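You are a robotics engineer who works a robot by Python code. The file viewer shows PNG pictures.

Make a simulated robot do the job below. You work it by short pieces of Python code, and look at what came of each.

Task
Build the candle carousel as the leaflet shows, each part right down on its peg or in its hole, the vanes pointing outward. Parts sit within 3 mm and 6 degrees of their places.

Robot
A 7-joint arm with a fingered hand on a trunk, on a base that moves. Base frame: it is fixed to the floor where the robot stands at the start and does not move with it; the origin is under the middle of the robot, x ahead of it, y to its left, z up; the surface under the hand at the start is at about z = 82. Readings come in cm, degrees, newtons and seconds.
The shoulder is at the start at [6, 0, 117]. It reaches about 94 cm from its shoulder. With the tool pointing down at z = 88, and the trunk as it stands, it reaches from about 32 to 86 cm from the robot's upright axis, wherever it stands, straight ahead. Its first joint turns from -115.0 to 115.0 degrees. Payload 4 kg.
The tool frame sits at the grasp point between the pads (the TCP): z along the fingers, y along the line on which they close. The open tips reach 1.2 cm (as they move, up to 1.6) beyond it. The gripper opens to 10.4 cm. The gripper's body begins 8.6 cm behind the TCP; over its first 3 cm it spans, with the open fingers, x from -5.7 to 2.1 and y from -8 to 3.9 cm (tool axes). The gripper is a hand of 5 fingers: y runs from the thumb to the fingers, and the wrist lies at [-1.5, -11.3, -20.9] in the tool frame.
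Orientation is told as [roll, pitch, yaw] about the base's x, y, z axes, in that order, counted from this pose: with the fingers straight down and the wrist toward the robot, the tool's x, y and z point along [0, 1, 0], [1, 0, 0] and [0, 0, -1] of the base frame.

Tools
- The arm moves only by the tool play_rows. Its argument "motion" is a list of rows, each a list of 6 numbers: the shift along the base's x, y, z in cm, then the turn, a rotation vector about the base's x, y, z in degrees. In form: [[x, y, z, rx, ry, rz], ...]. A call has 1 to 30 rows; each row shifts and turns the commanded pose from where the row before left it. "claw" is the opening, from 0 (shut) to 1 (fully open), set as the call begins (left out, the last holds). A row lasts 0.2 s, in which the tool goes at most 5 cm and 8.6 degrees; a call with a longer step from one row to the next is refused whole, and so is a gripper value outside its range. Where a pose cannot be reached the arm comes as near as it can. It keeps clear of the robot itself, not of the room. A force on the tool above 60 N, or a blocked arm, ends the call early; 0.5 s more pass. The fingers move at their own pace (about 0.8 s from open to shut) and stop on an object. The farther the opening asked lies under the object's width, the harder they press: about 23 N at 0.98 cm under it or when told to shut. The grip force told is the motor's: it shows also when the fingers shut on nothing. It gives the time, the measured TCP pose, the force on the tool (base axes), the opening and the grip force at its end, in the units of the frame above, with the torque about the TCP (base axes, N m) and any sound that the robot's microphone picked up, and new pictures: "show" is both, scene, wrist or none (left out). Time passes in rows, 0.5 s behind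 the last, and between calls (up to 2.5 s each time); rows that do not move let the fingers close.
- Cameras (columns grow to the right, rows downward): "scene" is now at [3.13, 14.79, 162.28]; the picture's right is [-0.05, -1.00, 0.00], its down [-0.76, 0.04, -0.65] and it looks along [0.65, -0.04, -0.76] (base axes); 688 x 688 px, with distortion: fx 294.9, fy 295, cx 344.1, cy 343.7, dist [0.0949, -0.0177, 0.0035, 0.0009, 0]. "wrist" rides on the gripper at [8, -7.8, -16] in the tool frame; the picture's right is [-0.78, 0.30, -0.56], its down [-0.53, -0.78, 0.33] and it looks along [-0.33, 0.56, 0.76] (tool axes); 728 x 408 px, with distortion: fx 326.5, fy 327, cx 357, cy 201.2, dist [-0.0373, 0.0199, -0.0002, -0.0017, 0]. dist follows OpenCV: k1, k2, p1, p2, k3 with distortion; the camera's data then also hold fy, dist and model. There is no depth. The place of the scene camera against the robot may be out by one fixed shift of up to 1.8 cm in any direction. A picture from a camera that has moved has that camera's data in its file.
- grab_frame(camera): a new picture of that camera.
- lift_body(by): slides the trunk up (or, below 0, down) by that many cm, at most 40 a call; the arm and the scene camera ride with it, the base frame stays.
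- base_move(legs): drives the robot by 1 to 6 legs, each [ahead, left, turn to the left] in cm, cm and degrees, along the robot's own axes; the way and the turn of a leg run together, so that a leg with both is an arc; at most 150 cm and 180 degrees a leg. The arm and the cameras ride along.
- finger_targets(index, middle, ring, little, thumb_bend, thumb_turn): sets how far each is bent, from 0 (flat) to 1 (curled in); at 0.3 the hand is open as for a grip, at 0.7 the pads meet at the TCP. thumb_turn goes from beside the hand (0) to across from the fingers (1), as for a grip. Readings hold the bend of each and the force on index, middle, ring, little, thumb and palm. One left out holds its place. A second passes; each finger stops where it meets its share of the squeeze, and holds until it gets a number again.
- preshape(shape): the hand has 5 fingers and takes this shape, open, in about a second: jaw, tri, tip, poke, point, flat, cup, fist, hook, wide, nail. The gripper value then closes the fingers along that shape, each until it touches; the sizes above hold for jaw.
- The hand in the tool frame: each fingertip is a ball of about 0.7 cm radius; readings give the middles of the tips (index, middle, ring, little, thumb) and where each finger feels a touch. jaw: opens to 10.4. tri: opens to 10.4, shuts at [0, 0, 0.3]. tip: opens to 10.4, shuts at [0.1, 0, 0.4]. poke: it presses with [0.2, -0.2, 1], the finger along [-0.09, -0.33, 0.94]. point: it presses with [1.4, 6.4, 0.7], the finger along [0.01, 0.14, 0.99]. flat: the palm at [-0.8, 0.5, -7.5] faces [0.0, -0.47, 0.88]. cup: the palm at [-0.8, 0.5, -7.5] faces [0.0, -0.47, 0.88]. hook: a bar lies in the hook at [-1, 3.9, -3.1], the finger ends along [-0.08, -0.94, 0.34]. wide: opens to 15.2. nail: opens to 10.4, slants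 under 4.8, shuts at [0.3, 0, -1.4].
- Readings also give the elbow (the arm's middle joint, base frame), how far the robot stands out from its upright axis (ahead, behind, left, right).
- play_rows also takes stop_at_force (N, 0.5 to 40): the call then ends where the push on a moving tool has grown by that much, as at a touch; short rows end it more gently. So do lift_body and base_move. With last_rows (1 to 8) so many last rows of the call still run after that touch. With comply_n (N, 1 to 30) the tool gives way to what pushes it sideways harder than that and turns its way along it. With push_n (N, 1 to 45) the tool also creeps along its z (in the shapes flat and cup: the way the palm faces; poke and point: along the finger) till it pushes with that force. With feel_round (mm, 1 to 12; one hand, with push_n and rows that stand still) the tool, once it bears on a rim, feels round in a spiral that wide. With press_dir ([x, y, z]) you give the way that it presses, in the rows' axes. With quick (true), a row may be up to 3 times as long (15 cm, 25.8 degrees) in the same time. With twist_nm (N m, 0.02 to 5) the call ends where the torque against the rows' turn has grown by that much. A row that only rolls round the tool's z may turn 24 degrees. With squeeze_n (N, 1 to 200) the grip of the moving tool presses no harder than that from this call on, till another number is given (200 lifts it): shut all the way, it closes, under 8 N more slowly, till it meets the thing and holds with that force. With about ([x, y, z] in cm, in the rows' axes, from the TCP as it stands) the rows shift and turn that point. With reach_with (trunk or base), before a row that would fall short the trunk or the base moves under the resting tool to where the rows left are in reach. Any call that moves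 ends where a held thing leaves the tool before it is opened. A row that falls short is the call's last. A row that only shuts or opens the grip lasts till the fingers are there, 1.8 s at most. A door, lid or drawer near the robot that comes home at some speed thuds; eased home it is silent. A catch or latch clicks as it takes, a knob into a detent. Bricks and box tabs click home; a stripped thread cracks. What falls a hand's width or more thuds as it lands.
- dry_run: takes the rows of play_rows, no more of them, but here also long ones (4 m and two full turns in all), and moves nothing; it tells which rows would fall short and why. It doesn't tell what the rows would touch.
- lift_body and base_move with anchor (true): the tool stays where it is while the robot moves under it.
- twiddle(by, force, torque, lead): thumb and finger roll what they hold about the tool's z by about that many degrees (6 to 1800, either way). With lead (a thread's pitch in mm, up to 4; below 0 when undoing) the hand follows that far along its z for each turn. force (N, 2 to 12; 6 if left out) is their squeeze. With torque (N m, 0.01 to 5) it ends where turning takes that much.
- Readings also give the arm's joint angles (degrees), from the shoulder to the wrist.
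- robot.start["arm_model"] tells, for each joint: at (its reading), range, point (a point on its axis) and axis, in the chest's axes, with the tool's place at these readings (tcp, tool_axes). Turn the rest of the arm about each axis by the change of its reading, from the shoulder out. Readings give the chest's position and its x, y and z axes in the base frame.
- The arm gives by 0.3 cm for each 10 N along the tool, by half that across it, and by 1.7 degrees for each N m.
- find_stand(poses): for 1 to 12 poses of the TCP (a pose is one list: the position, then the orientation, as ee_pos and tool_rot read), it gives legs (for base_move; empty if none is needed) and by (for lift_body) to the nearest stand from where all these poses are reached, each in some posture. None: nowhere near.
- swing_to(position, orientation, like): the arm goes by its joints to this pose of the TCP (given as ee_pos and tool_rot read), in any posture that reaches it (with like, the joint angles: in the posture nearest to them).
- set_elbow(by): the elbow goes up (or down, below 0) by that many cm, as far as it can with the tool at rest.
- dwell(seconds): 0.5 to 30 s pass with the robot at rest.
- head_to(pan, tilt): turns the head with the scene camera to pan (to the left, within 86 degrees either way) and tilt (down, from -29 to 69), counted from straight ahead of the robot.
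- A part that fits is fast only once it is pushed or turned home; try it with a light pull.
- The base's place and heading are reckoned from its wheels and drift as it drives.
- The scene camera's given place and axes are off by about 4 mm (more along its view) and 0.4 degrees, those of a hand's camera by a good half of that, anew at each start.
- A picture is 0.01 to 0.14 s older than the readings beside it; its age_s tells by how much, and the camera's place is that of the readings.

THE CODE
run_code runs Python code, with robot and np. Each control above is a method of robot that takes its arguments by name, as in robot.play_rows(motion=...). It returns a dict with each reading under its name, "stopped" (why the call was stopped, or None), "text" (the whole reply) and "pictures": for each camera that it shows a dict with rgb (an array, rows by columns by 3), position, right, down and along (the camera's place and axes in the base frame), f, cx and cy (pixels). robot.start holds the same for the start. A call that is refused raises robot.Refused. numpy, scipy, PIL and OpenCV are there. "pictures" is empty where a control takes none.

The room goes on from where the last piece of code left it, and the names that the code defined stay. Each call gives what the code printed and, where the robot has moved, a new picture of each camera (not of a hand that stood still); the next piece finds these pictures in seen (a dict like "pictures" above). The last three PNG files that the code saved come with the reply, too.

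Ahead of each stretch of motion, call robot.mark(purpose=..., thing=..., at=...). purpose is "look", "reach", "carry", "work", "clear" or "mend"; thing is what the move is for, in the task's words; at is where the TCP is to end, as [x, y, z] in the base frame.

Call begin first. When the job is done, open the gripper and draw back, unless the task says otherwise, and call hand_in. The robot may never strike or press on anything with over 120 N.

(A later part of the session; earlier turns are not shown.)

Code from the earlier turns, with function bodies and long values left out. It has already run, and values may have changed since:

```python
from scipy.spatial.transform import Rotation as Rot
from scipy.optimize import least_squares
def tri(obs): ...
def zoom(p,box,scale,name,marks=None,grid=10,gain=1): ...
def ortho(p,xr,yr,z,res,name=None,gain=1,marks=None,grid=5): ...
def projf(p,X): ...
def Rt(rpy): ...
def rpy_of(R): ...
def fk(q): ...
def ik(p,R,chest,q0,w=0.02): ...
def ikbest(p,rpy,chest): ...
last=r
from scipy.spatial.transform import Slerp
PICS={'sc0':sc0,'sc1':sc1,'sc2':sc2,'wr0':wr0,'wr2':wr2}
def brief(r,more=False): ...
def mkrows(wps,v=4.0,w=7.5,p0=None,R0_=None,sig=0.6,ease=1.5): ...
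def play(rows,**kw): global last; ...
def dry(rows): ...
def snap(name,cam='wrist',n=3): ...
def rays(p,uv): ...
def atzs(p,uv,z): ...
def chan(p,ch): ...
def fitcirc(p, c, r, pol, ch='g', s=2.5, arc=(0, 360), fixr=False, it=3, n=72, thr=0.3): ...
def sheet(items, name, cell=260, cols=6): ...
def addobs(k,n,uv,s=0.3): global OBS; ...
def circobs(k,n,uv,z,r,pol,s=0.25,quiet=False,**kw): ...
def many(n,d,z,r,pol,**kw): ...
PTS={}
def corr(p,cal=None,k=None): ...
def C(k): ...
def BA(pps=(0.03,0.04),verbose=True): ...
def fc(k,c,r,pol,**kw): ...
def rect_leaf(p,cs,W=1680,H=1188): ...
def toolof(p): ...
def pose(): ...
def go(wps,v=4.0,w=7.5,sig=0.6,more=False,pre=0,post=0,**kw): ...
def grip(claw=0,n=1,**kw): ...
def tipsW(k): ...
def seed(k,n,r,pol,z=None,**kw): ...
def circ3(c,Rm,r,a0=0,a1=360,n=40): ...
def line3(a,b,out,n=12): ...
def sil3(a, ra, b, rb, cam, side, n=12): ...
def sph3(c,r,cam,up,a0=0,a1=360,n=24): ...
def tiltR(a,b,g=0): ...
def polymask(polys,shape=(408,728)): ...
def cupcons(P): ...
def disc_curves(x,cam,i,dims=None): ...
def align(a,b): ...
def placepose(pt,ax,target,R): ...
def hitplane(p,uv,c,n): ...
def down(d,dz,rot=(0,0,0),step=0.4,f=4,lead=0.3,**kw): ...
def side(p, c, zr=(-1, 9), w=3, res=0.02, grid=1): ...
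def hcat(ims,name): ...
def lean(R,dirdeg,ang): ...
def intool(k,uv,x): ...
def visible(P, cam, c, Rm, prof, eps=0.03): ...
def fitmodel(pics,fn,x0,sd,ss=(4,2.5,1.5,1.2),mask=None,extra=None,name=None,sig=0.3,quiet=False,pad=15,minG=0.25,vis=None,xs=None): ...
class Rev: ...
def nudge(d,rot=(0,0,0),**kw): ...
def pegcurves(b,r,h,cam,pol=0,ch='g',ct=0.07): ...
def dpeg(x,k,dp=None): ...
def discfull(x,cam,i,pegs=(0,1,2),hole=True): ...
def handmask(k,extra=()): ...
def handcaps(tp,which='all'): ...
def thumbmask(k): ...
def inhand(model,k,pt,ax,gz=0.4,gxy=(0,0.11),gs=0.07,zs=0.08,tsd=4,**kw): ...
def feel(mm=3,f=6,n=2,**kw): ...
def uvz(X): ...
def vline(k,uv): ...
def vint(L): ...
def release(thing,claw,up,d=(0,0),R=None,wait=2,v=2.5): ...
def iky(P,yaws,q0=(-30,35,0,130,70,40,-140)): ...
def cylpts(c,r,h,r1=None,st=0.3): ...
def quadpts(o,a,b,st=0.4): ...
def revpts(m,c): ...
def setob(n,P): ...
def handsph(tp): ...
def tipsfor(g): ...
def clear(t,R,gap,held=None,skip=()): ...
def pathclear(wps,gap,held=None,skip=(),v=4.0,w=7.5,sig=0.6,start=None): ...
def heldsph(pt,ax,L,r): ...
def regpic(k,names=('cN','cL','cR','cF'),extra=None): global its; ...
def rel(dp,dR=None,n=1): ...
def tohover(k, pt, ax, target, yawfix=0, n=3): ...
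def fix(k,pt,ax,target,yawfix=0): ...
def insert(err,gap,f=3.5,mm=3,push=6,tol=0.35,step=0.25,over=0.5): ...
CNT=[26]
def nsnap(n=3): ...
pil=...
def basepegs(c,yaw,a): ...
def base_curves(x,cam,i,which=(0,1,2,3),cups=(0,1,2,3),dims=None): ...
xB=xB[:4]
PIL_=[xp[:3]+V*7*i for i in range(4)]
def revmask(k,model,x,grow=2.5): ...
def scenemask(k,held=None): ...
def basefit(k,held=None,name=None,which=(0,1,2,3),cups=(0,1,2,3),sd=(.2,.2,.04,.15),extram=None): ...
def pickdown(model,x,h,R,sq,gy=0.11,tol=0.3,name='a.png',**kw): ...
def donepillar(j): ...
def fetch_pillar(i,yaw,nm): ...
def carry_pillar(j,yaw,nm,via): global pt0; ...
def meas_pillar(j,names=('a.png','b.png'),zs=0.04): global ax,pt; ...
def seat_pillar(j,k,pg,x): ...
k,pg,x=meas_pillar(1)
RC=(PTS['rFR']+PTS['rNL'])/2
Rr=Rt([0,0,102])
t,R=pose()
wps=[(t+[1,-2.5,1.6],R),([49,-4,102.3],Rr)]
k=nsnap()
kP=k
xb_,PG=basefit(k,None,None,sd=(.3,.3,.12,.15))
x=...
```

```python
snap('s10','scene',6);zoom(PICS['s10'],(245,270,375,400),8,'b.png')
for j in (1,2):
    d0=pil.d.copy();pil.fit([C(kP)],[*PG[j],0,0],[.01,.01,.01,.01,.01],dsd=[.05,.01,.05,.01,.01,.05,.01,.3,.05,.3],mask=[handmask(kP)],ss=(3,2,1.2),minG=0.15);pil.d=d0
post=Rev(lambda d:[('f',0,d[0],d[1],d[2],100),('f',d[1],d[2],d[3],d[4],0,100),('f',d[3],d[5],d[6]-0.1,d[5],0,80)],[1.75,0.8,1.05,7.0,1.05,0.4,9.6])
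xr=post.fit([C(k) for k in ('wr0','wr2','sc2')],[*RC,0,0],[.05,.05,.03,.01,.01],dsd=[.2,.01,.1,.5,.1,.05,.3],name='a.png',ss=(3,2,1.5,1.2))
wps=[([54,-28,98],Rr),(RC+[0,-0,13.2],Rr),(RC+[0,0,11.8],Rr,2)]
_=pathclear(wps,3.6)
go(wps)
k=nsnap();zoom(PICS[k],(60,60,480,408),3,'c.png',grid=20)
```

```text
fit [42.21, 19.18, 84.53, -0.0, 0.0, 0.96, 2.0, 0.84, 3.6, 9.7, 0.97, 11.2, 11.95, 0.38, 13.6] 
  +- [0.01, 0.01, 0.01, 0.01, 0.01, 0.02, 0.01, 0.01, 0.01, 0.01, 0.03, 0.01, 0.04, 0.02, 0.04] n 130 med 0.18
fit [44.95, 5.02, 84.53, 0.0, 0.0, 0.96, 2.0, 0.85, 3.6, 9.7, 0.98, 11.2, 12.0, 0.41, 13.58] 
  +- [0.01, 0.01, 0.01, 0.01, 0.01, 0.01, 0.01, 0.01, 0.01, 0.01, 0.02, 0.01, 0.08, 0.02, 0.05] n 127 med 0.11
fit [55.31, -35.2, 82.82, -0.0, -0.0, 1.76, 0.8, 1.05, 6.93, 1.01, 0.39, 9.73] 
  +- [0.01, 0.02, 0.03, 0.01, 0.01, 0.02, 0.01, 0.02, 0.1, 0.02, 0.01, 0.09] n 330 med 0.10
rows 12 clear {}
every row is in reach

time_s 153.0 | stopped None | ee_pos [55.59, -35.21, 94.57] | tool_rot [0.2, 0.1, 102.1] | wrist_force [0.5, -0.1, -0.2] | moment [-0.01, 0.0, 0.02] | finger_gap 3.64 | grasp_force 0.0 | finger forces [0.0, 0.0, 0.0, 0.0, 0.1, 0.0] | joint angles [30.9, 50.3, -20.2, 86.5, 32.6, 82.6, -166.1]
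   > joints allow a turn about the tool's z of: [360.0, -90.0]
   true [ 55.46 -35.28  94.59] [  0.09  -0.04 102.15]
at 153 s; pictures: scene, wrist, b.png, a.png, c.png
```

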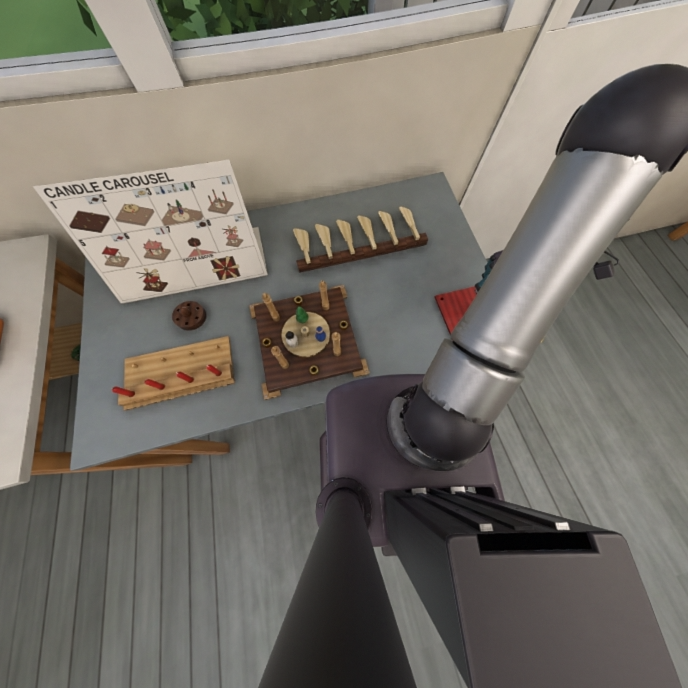

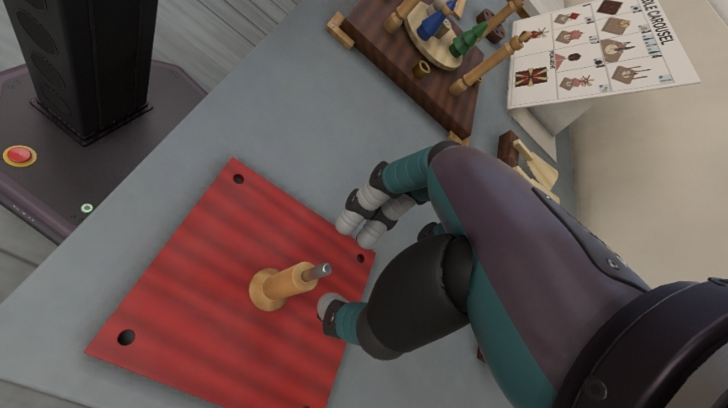

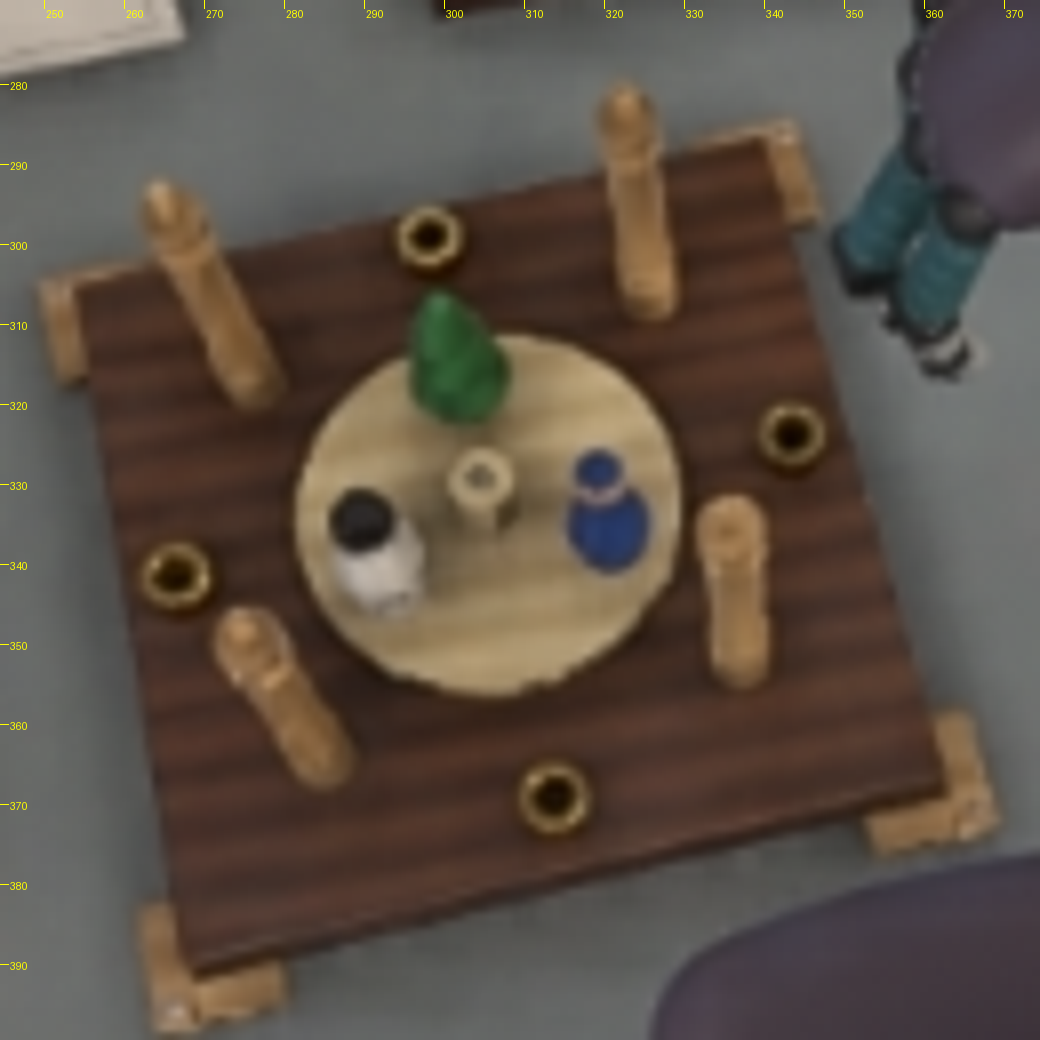

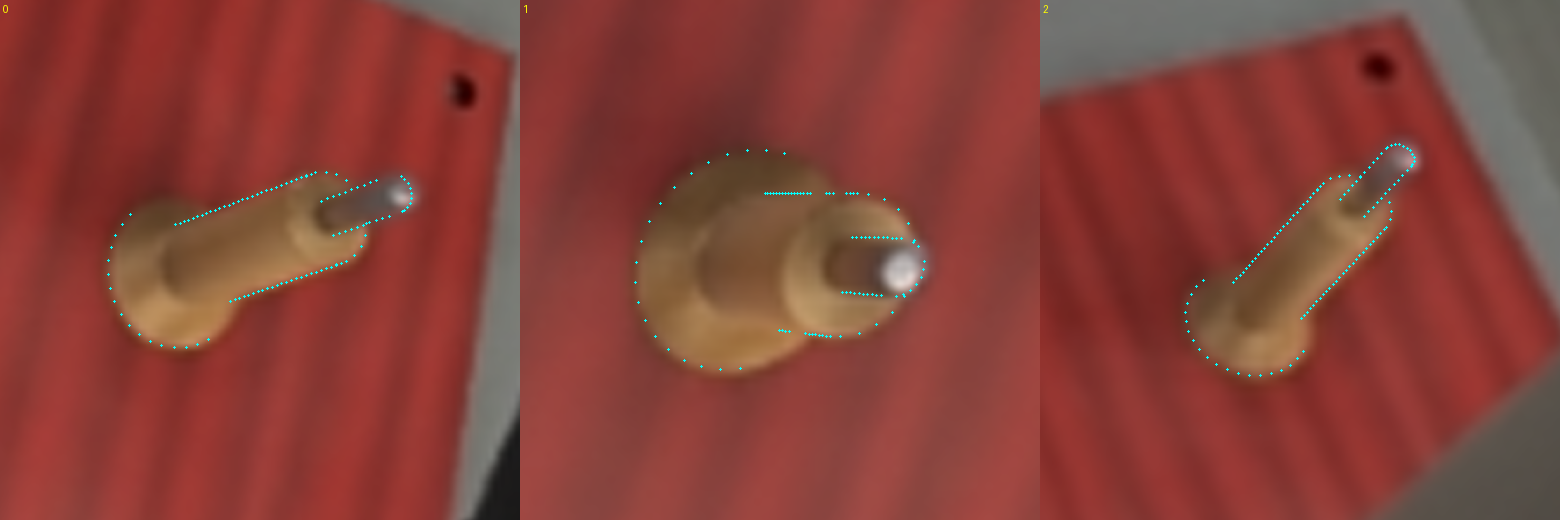

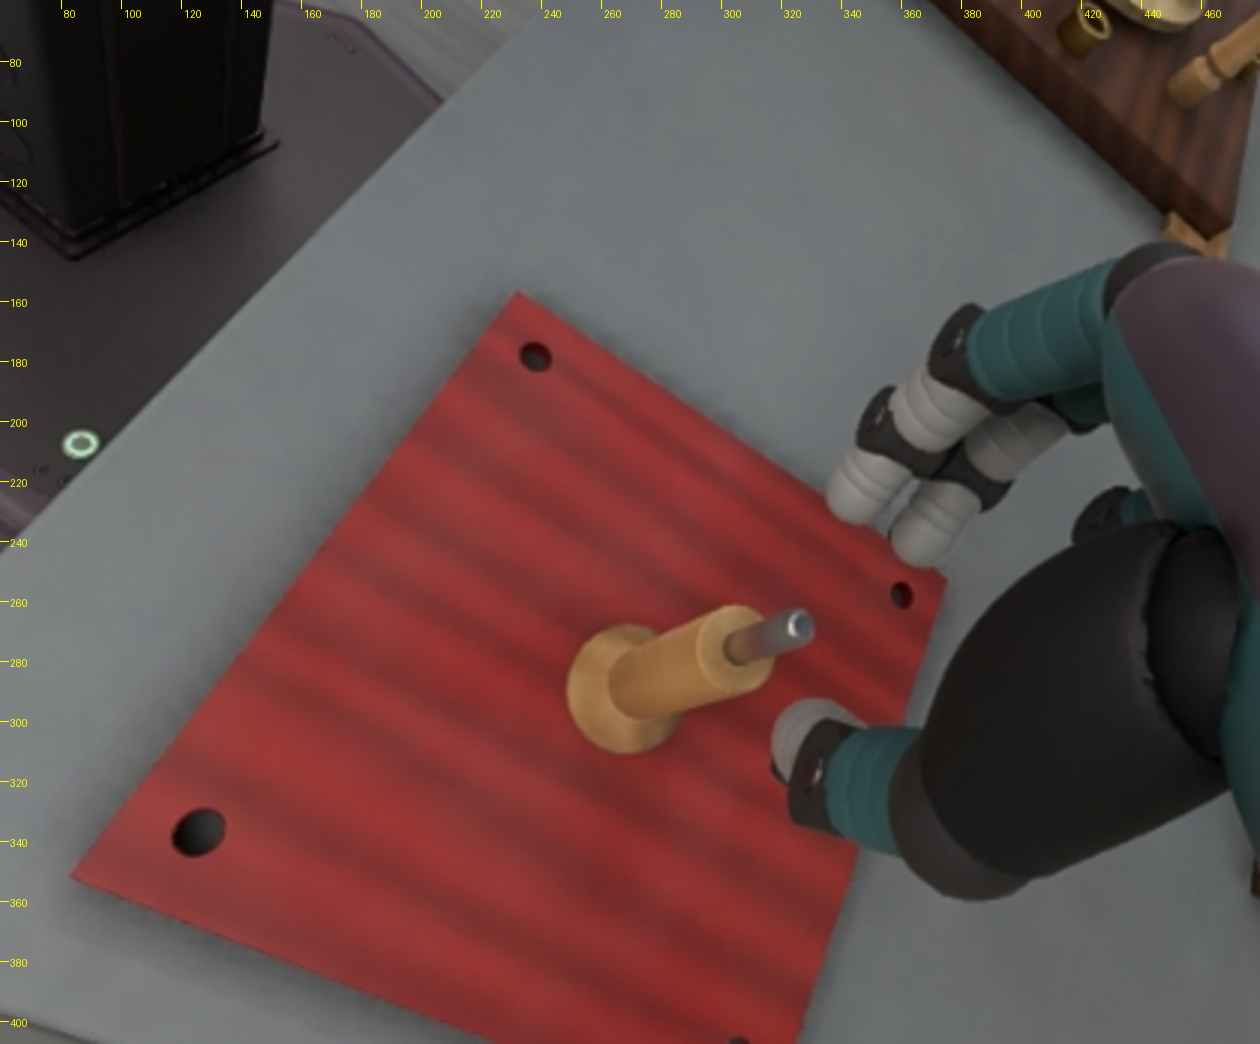

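```python
RD=[8.6,7.2,0.47]
def roofR(x): return tiltR(x[3],x[4],x[5])
def roof_curves(x,cam,i,holes=(0,1,2,3),withpost=True):
    s,a,r=x[6:9] if len(x)>6 else RD;Rm=roofR(x);c=x[:3];out=[]
    for j in range(4):
        Q=Rm@Rot.from_euler('z',90*j,degrees=True).as_matrix()
        out.append((line3(c+Q@[s,-s+.4,0],c+Q@[s,s-.4,0],Q[:,0],30),-1,'rg'))
        if j in holes: out.append((circ3(c+Q@[a,a,0],Rm,r,n=24),1,'rg'))
    if withpost: out+=post.fn(np.array(x[:5]),cam,i)
    return out
def roof_vis(x,cam,P,i): return visible(P,cam,x[:3],tiltR(x[3],x[4]),post.prof(post.d))
def roofholes(x,dz=0): return [x[:3]+roofR(x)@Rot.from_euler('z',90*j,degrees=True).as_matrix()@[RD[1],RD[1],dz] for j in range(4)]
xr=post.fit([C(k)],[*RC,0,0],[.3,.3,.03,.01,.01],dsd=[.1,.01,.05,.3,.05,.05,.2],ss=(3,2,1.5,1.2),mask=[thumbmask(k)])
xR=fitmodel([C(k)],roof_curves,[*xr[:3],0,0,11,*RD],[.3,.3,.15,.2,.2,1,.3,.01,.05],mask=[handmask(k)],vis=roof_vis,name='b.png',ss=(4,2,1.2,1));RD=list(xR[6:]);xR=xR[:6]
Rr=Rt([0,0,92]);xr[:2]=xR[:2]+(xR[2]-xr[2])*np.array([-0.25,-0.35])
pt,ax,x=pickdown(post,xr,5.2,Rr,22,minG=0.15)
```

```text
fit [55.15, -35.38, 82.81, -0.0, -0.0, 1.78, 0.8, 1.0, 6.9, 1.0, 0.4, 9.87] 
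  +- [0.02, 0.03, 0.03, 0.01, 0.01, 0.02, 0.01, 0.02, 0.09, 0.01, 0.01, 0.06] n 117 med 0.10
fit [55.14, -35.4, 82.8, -0.16, 0.08, 11.01, 8.78, 7.2, 0.46] 
  +- [0.01, 0.01, 0.04, 0.07, 0.06, 0.04, 0.01, 0.01, 0.01] n 271 med 0.10
time_s 154.7 | stopped None | ee_pos [55.25, -35.46, 88.53] | tool_rot [-0.1, 0.0, 92.1] | wrist_force [-0.7, -0.1, 0.1] | moment [0.0, 0.0, 0.0] | finger_gap 3.64 | grasp_force 0.0 | finger forces [0.0, 0.1, 0.1, 0.0, 0.1, 0.0] | joint angles [34.5, 56.6, -18.2, 87.6, 39.1, 74.7, -164.4]
   > joints allow a turn about the tool's z of: [360.0, -100.0]
   true [ 55.19 -35.5   88.61] [-0.25 -0.14 92.11]
fit [55.18, -35.3, 82.94, -0.0, -0.0] 
  +- [0.01, 0.01, 0.01, 0.01, 0.01] n 111 med 0.10
off [-0.01  0.09  0.  ]
time_s 156.3 | stopped None | ee_pos [55.25, -35.48, 88.5] | tool_rot [-0.1, 0.0, 92.1] | wrist_force [-0.6, 0.2, 0.5] | moment [-0.02, 0.04, -0.01] | finger_gap 1.34 | grasp_force 16.7 | finger forces [6.7, 6.6, 0.0, 0.1, 13.4, 0.0] | joint angles [34.5, 56.6, -18.2, 87.6, 39.1, 74.7, -164.4]
tips [[0.95, 1.34, 0.36], [-1.04, 1.14, 0.33], [-2.49, -0.64, -5.85], [-3.6, -0.79, -6.47], [0.06, -1.43, 0.29]]
   > mean force: [-0.17, 0.18, 0.08]
   > touch: [[0.72, 0.72, 0.46], [-0.7, 0.8, 0.44], -, -, [-0.13, -0.87, 0.3]]
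   > joints allow a turn about the tool's z of: [360.0, -100.0]
   true [ 55.19 -35.52  88.59] [-0.24 -0.12 92.12]
fit [55.18, -35.43, 82.9, -0.16, 0.06] 
  +- [0.02, 0.02, 0.04, 0.24, 0.25] n 81 med 0.17
in tool [0.04 0.08 5.69] axis [-0.31  0.28] grip off [ 0.01 -0.  ]
at 156 s; pictures: scene, wrist, b.png, a.png
```

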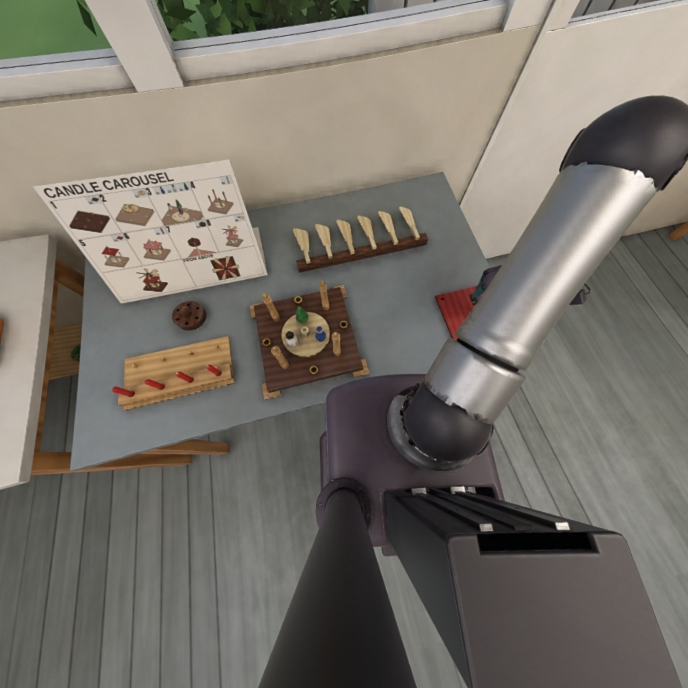

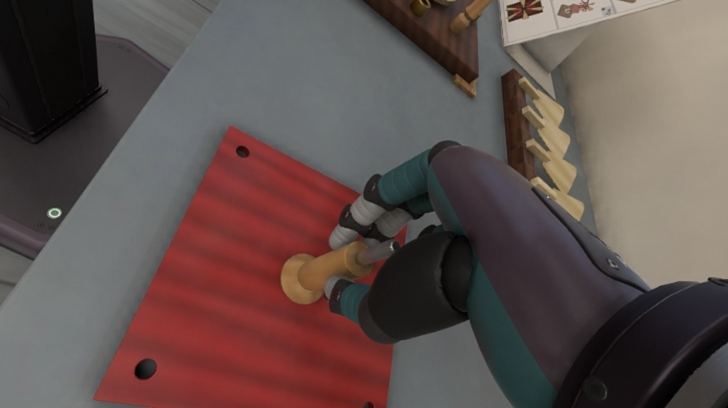

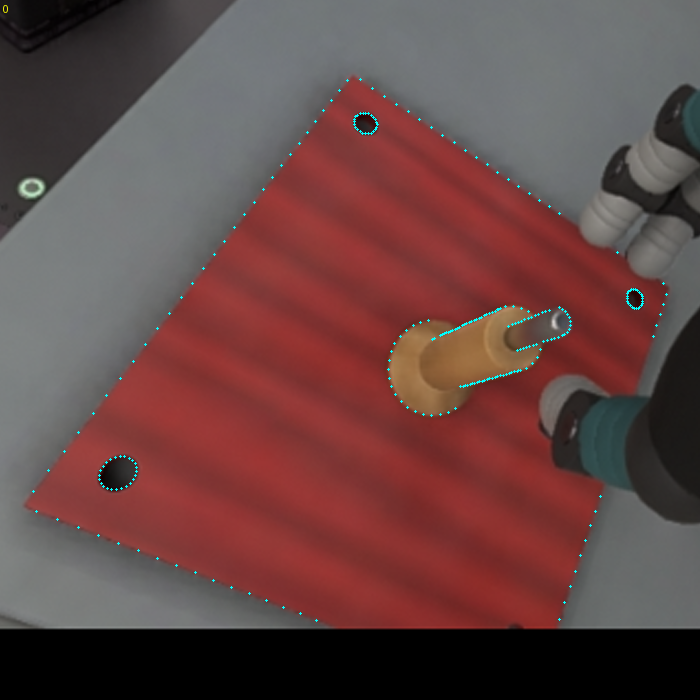

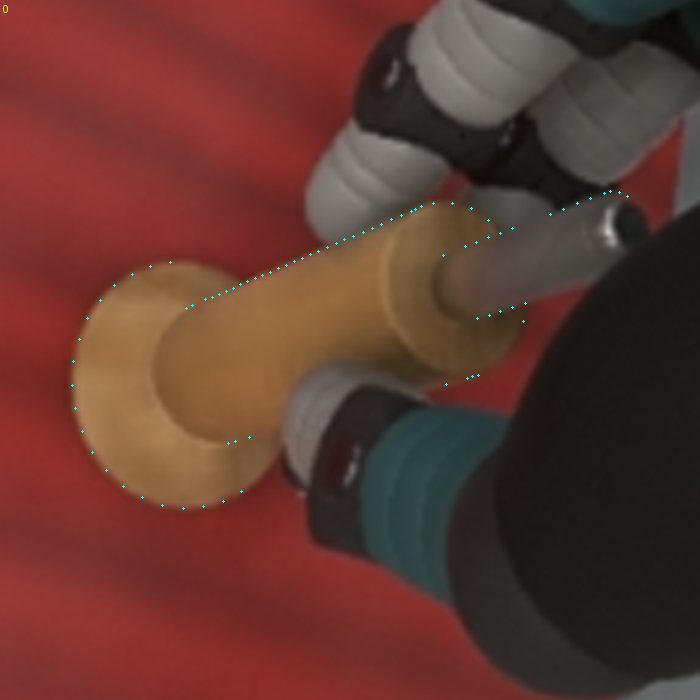

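```python
k='w%d'%CNT[0]
def roofinhand(k,T=None,name='b.png',ss=(6,3,2,1.2,1)):
    t,R=toolof(PICS[k])
    if T is None: x0=xR.copy()
    else:
        Rm=R@T[1];a=Rm[:,2];x0=np.r_[t+R@T[0],-np.degrees(np.arcsin(a[1])),np.degrees(np.arcsin(a[0])),np.degrees(np.arctan2(Rm[1,0],Rm[0,0]))]
    x=fitmodel([C(k)],roof_curves,x0,[.3,.3,.2,3,3,5],mask=[handmask(k)],vis=roof_vis,name=name,ss=ss)
    T=(R.T@(x[:3]-t),R.T@roofR(x));print('in tool',T[0]);return x,T
x,TRf=roofinhand(k)
def roofpose(T,c,yaw):
    R=Rot.from_euler('z',yaw,degrees=True).as_matrix()@T[1].T;return np.array(c)-R@T[0],R
TIPZ=xB[2]+13.6
tg,Rg=roofpose(TRf,[*xB[:2],TIPZ+1.1+0.65],11.0);print(tg,rpy_of(Rg))
robot.mark(purpose="carry",thing="roof onto the four pillars",at=(tg-[0,0,2.7]).tolist())
t,R=pose()
wps=[(t+[0,0,3],R,1.5),(t+[0,3,13],R,3),([54,-18,107],Rg,3),(tg+[0,-2,1.3],Rg,3),(tg,Rg,1.2)]
rows=mkrows(wps,p0=t,R0_=R,sig=0.9);print(len(rows),dry(rows)['text'][:100])
go(wps,sig=0.9,more=True)
k=nsnap();zoom(PICS[k],(40,60,480,408),3,'c.png',grid=20)
x,TRf=roofinhand(k,TRf,ss=(12,8,4,2,1.2,1))
```

```text
fit [55.15, -35.44, 82.89, -0.12, 0.04, 11.01] 
  +- [0.0, 0.01, 0.02, 0.19, 0.14, 0.04] n 154 med 0.10
in tool [0.06 0.07 5.7 ]
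[ 50.85  13.39 105.7 ] [-0.29 -0.24 92.11]
27 every row is in reach
fingertips at the last pose, as now bent (base frame): [[49.8, 14.7, 105.2], [
time_s 163.1 | stopped None | ee_pos [50.58, 13.32, 105.79] | tool_rot [-0.1, 0.1, 92.1] | wrist_force [0.0, -0.4, -1.2] | moment [0.02, 0.02, -0.01] | finger_gap 1.01 | grasp_force 21.7 | finger forces [13.3, 15.5, 0.0, 0.0, 18.8, 0.0] | joint angles [-18.5, 12.0, 4.1, 123.1, 52.8, 43.8, -108.8]
tips [[0.99, 1.18, 0.31], [-0.95, 0.92, 0.3], [-2.48, -0.41, -6.66], [-3.71, -0.58, -7.1], [-0.13, -1.33, 0.15]]
   > touch: [[0.81, 0.91, 0.3], [-0.6, 0.65, 0.38], -, -, [-0.08, -0.79, 0.22]]
   > joints allow a turn about the tool's z of: [40.0, -180.0]
   true [ 50.82  13.33 105.57] [-0.22  0.06 92.11]
fit [50.65, 13.36, 99.15, 2.17, -3.1, 17.56] 
  +- [0.01, 0.02, 0.04, 0.26, 0.23, 0.12] n 101 med 0.31
in tool [0.19 0.04 6.42]
at 163 s; pictures: scene, wrist, c.png, b.png
```

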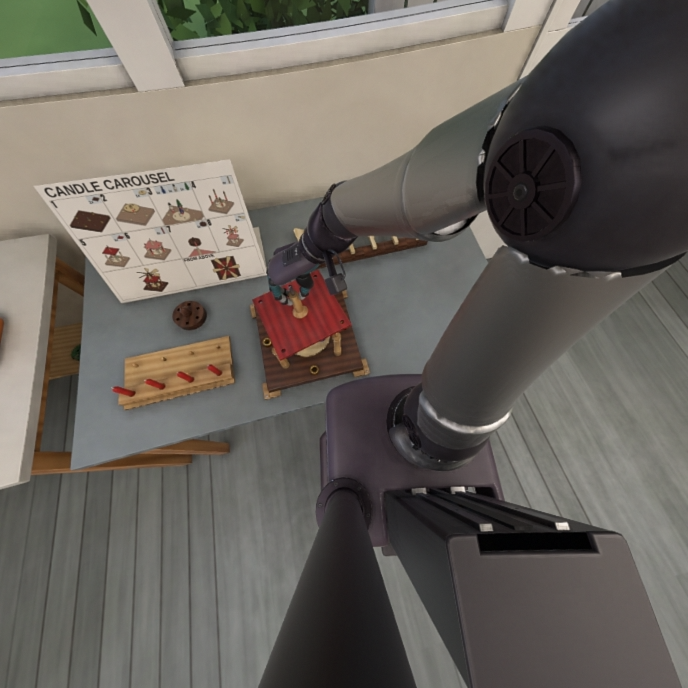

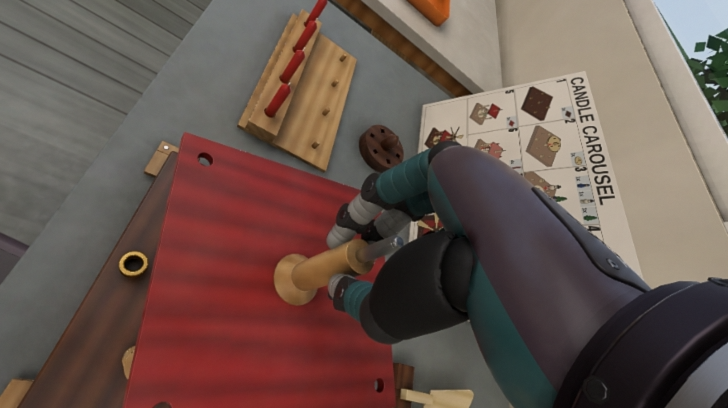

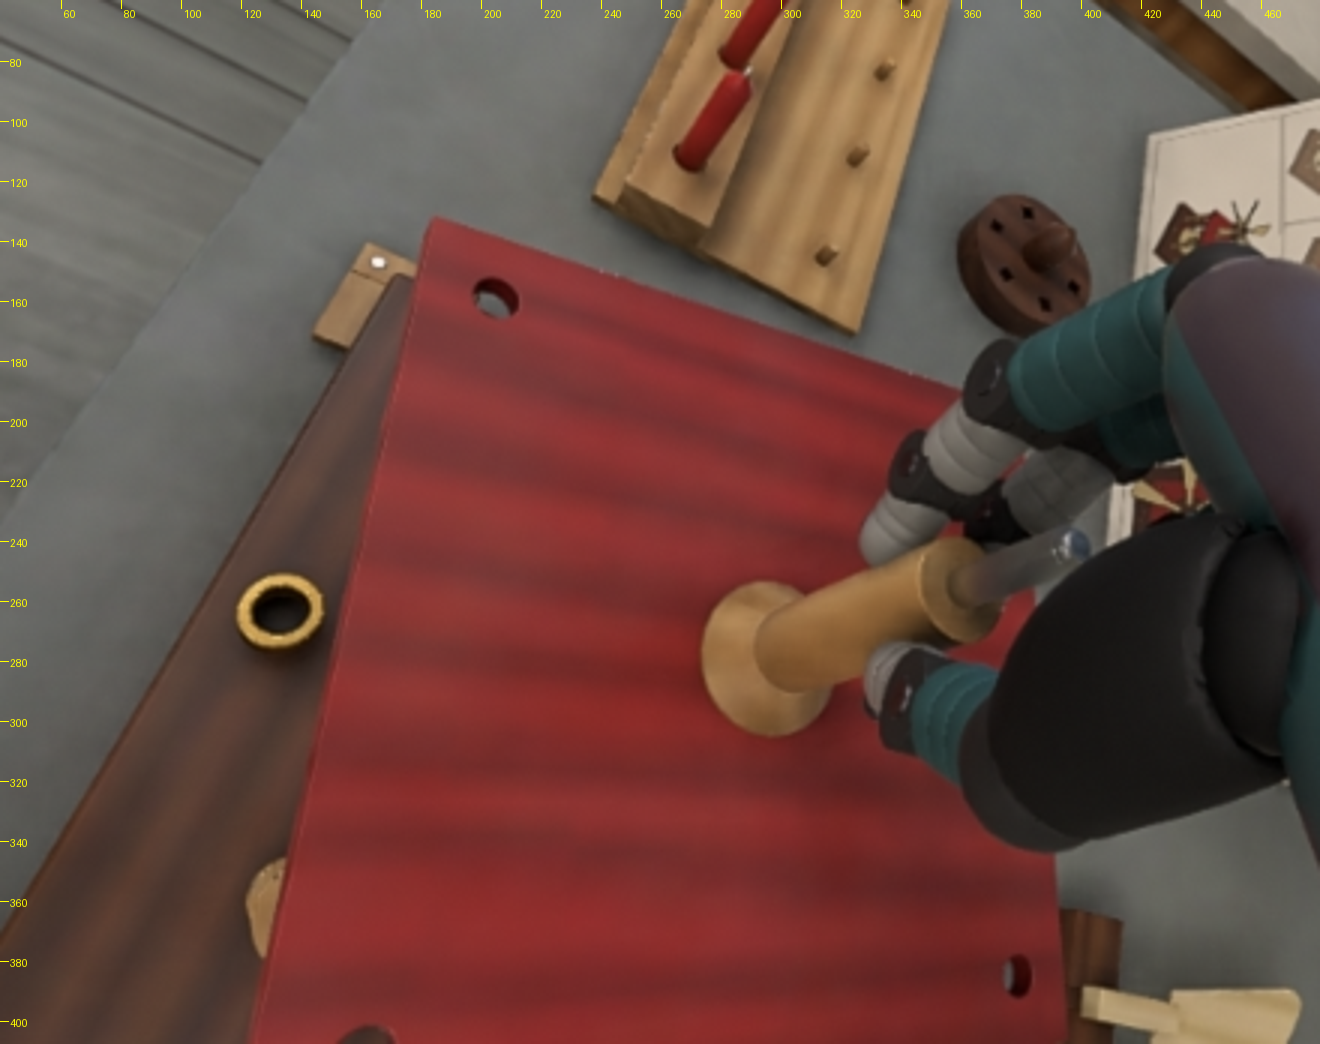

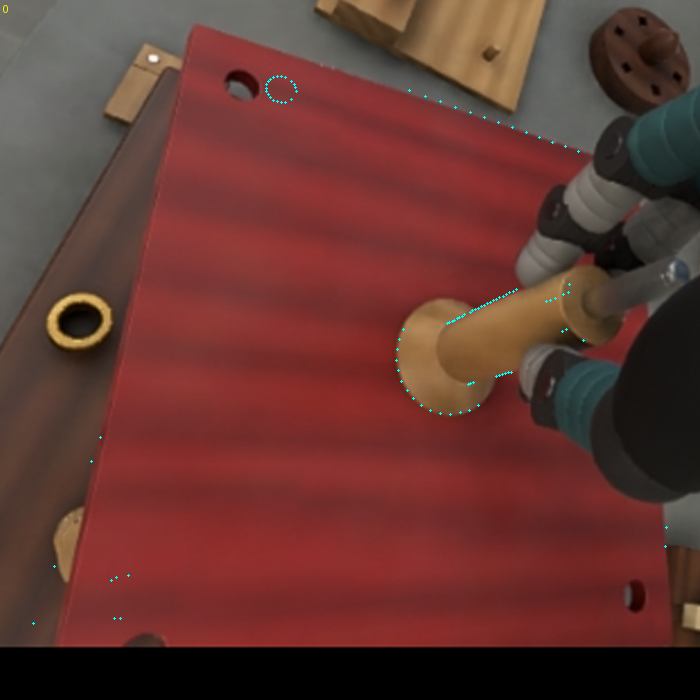

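```python
def roofpnp(k,obs,x0):
    def f(x):
        Rm=roofR(x);return np.r_[np.concatenate([projf(C(k),x[:3]+Rm@np.array(P,float))[0]-uv for P,uv in obs]),(x[2]-x0[2])/0.3]
    o=least_squares(f,x0);print(o.x,np.round(o.fun,1));return o.x
x=roofpnp(k,[((-7.2,7.2,0),(205,159)),((-8.78,8.78,0),(184,131.5)),((7.2,-7.2,0),(378.7,384.7)),((0,0,9.87),(398.3,240.5))],np.array([50.8,13.4,99.9,0,0,26]))
t,R=toolof(PICS[k]);TRf=(R.T@(x[:3]-t),R.T@roofR(x))
x,TRf=roofinhand(k,TRf,ss=(4,2,1.2,1));print(roofholes(x,-0.65))
```

```text
[50.32 13.09 99.85 -4.89  3.82 24.36] [ 0.1  0.2 -0.1 -0.2  0.   0.  -0.  -0.  -0.2]
fit [50.28, 13.06, 99.91, -4.12, 3.44, 24.3] 
  +- [0.01, 0.01, 0.02, 0.18, 0.13, 0.07] n 155 med 0.20
in tool [ 0.57 -0.25  5.66]
[array([53.82, 22.51, 98.37]), array([40.73, 16.62, 99.58]), array([ 46.67,   3.52, 100.17]), array([59.76,  9.4 , 98.95])]
at 163 s; pictures: b.png
```

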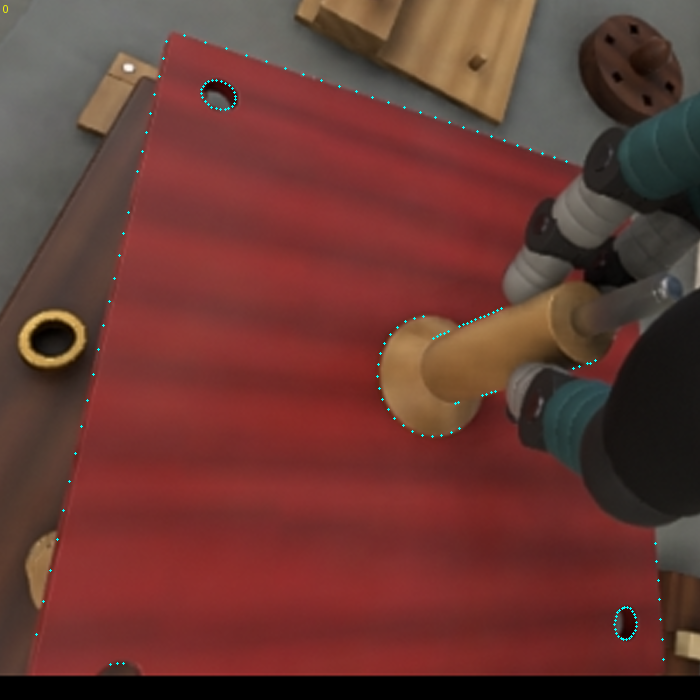

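```python
TH=0.62
def roof_curves(x,cam,i,holes=(0,1,2,3),withpost=True):
    s,a,r=x[6:9] if len(x)>6 else RD;Rm=roofR(x);c=x[:3];out=[]
    for j in range(4):
        Q=Rm@Rot.from_euler('z',90*j,degrees=True).as_matrix()
        dz=-TH if (cam-c)@Q[:,0]>s else 0
        out.append((line3(c+Q@[s,-s+.4,dz],c+Q@[s,s-.4,dz],Q[:,0],30),-1,'rg'))
        if j in holes: out.append((circ3(c+Q@[a,a,0],Rm,r,n=24),1,'rg'))
    if withpost: out+=post.fn(np.array(x[:5]),cam,i)
    return out
x,TRf=roofinhand(k,TRf,ss=(3,2,1.2,1),name=None)
xb_,PG=basefit(k,None,None,sd=(.2,.2,.05,.05),which=(),cups=(2,))
tg,Rg=roofpose(TRf,[*xB[:2],TIPZ+0.6+TH],11.0);print(tg,rpy_of(Rg))
t,R=pose();Rm=Slerp([0,1],Rot.from_matrix([R,Rg]))(0.6).as_matrix()
go([((t+tg)/2+[0,0,0.7],Rm,1),(tg+[0,0,0.4],Rg,1),(tg,Rg,0.5)],w=3,more=True)
k=nsnap();zoom(PICS[k],(40,60,480,408),3,'c.png',grid=20)
x,TRf=roofinhand(k,TRf,ss=(8,4,2,1.2,1))
```

```text
fit [50.32, 13.1, 99.88, -4.28, 3.62, 24.36] 
  +- [0.01, 0.01, 0.02, 0.16, 0.12, 0.06] n 163 med 0.19
in tool [ 0.53 -0.22  5.69]
fit [50.87, 13.4, 84.64, 10.99] 
  +- [0.02, 0.02, 0.05, 0.05] n 47 med 0.19
[ 50.9   13.27 105.19] [-4.01 -4.08 78.88]
time_s 165.2 | stopped None | ee_pos [50.78, 13.43, 105.02] | tool_rot [-4.1, -4.0, 78.9] | wrist_force [-0.2, 0.4, -1.1] | moment [-0.01, -0.01, 0.0] | finger_gap 1.03 | grasp_force 21.9 | finger forces [18.1, 17.3, 0.1, 0.0, 19.5, 0.0] | joint angles [-17.6, 7.9, 5.9, 131.3, 70.0, 32.0, -115.8]
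tips [[0.91, 1.25, 0.42], [-0.95, 0.92, 0.3], [-2.48, -0.41, -6.66], [-3.71, -0.58, -7.1], [-0.09, -1.3, 0.23]]
   > touch: [[0.72, 0.91, 0.41], [-0.6, 0.55, 0.48], -, -, [0.11, -0.85, 0.25]]
   > joints allow a turn about the tool's z of: [30.0, -200.0]
   true [ 50.85  13.35 105.23] [-4.01 -3.92 78.9 ]
fit [50.74, 13.59, 99.52, 0.32, 0.17, 7.87] 
  +- [0.01, 0.01, 0.01, 0.11, 0.12, 0.05] n 169 med 0.18
in tool [ 0.55 -0.18  5.69]
at 165 s; pictures: scene, wrist, c.png, b.png
```

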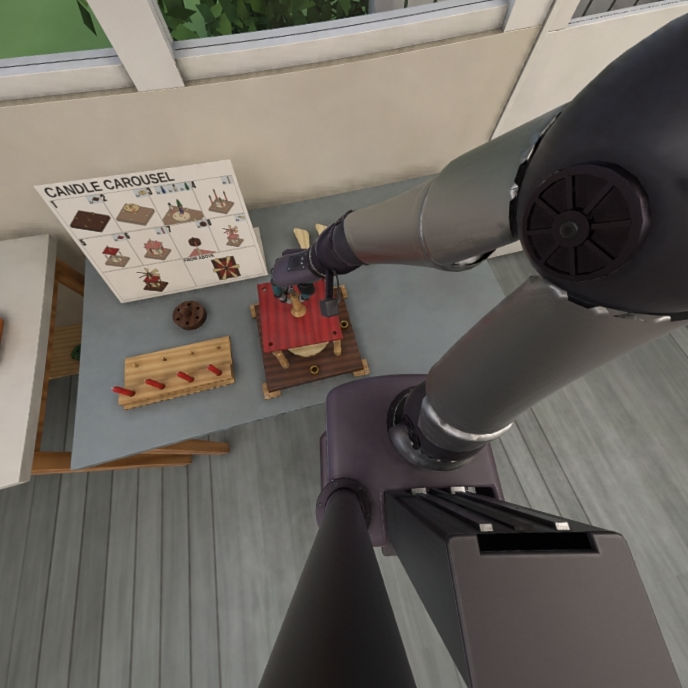

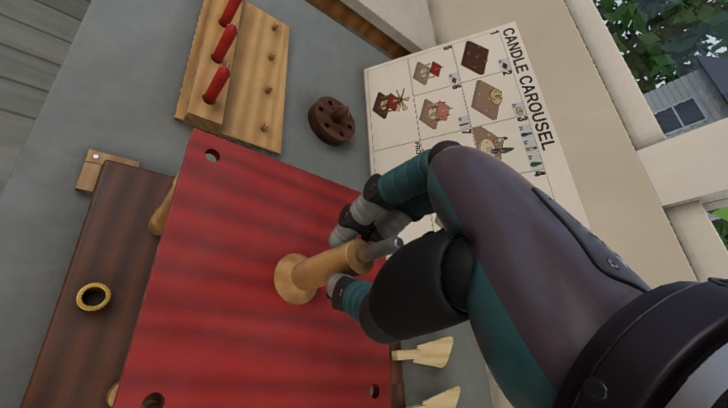

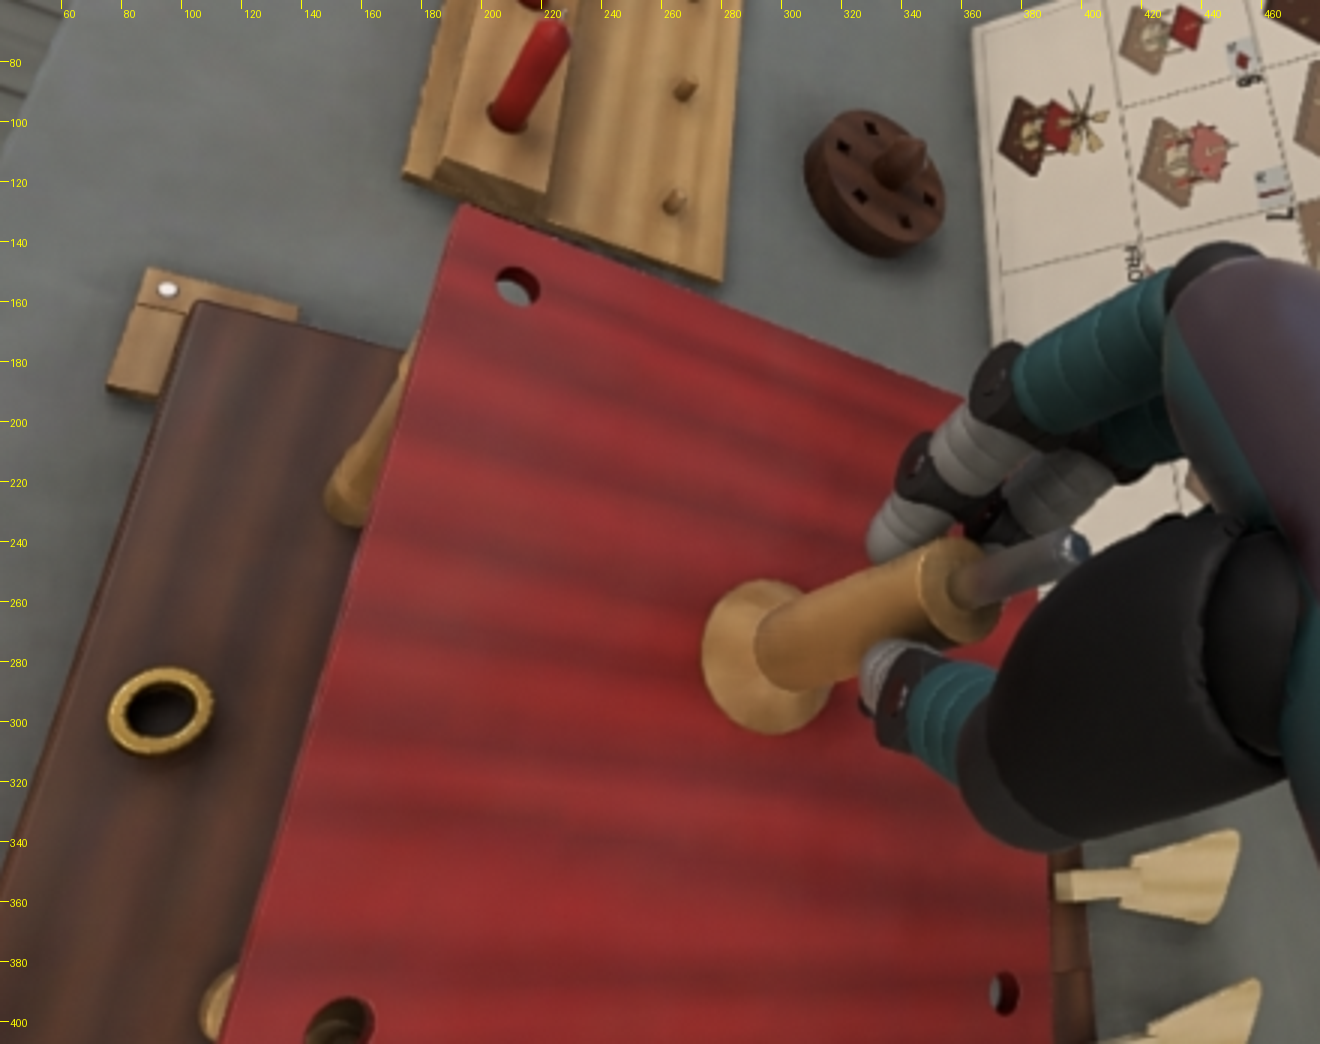

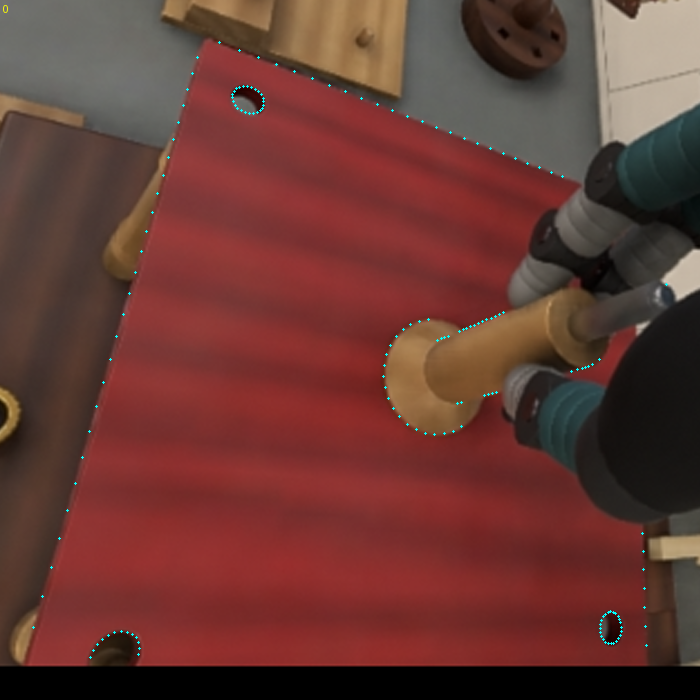

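```python
k=nsnap(4);snap('s_roof','scene',4)
zoom(PICS[k],(0,0,728,408),2,'a.png',grid=50)
x,TRf=roofinhand(k,TRf,name='b.png')
p=PICS['s_roof'];u=projf(C('s_roof'),np.array([[50.8,13.5,92.]]))[0];print(u)
zoom(p,(int(u[0]-80),int(u[1]-90),int(u[0]+80),int(u[1]+70)),6,'c.png',grid=10)
print(last['finger_forces'] if 'finger_forces' in last else last.keys())
```

```text
fit [50.74, 13.59, 99.51, 0.32, 0.16, 7.88] 
  +- [0.01, 0.01, 0.01, 0.11, 0.12, 0.05] n 169 med 0.18
in tool [ 0.55 -0.18  5.69]
[302.86 323.29]
dict_keys(['stopped', 'text', 'time_s', 'ee_pos', 'tool_rot', 'wrist_force', 'moment', 'finger_gap', 'grasp_force', 'shape', 'bend', 'finger forces', 'fingertips', 'touch', 'joint angles', 'elbow', "joints allow a turn about the tool's z of", 'trunk travel left (down, up)', 'robot x, y, heading', 'stands out', 'chest position', 'chest axes', 'head pan, tilt', 'pictures'])
at 165 s; pictures: a.png, b.png, c.png
```

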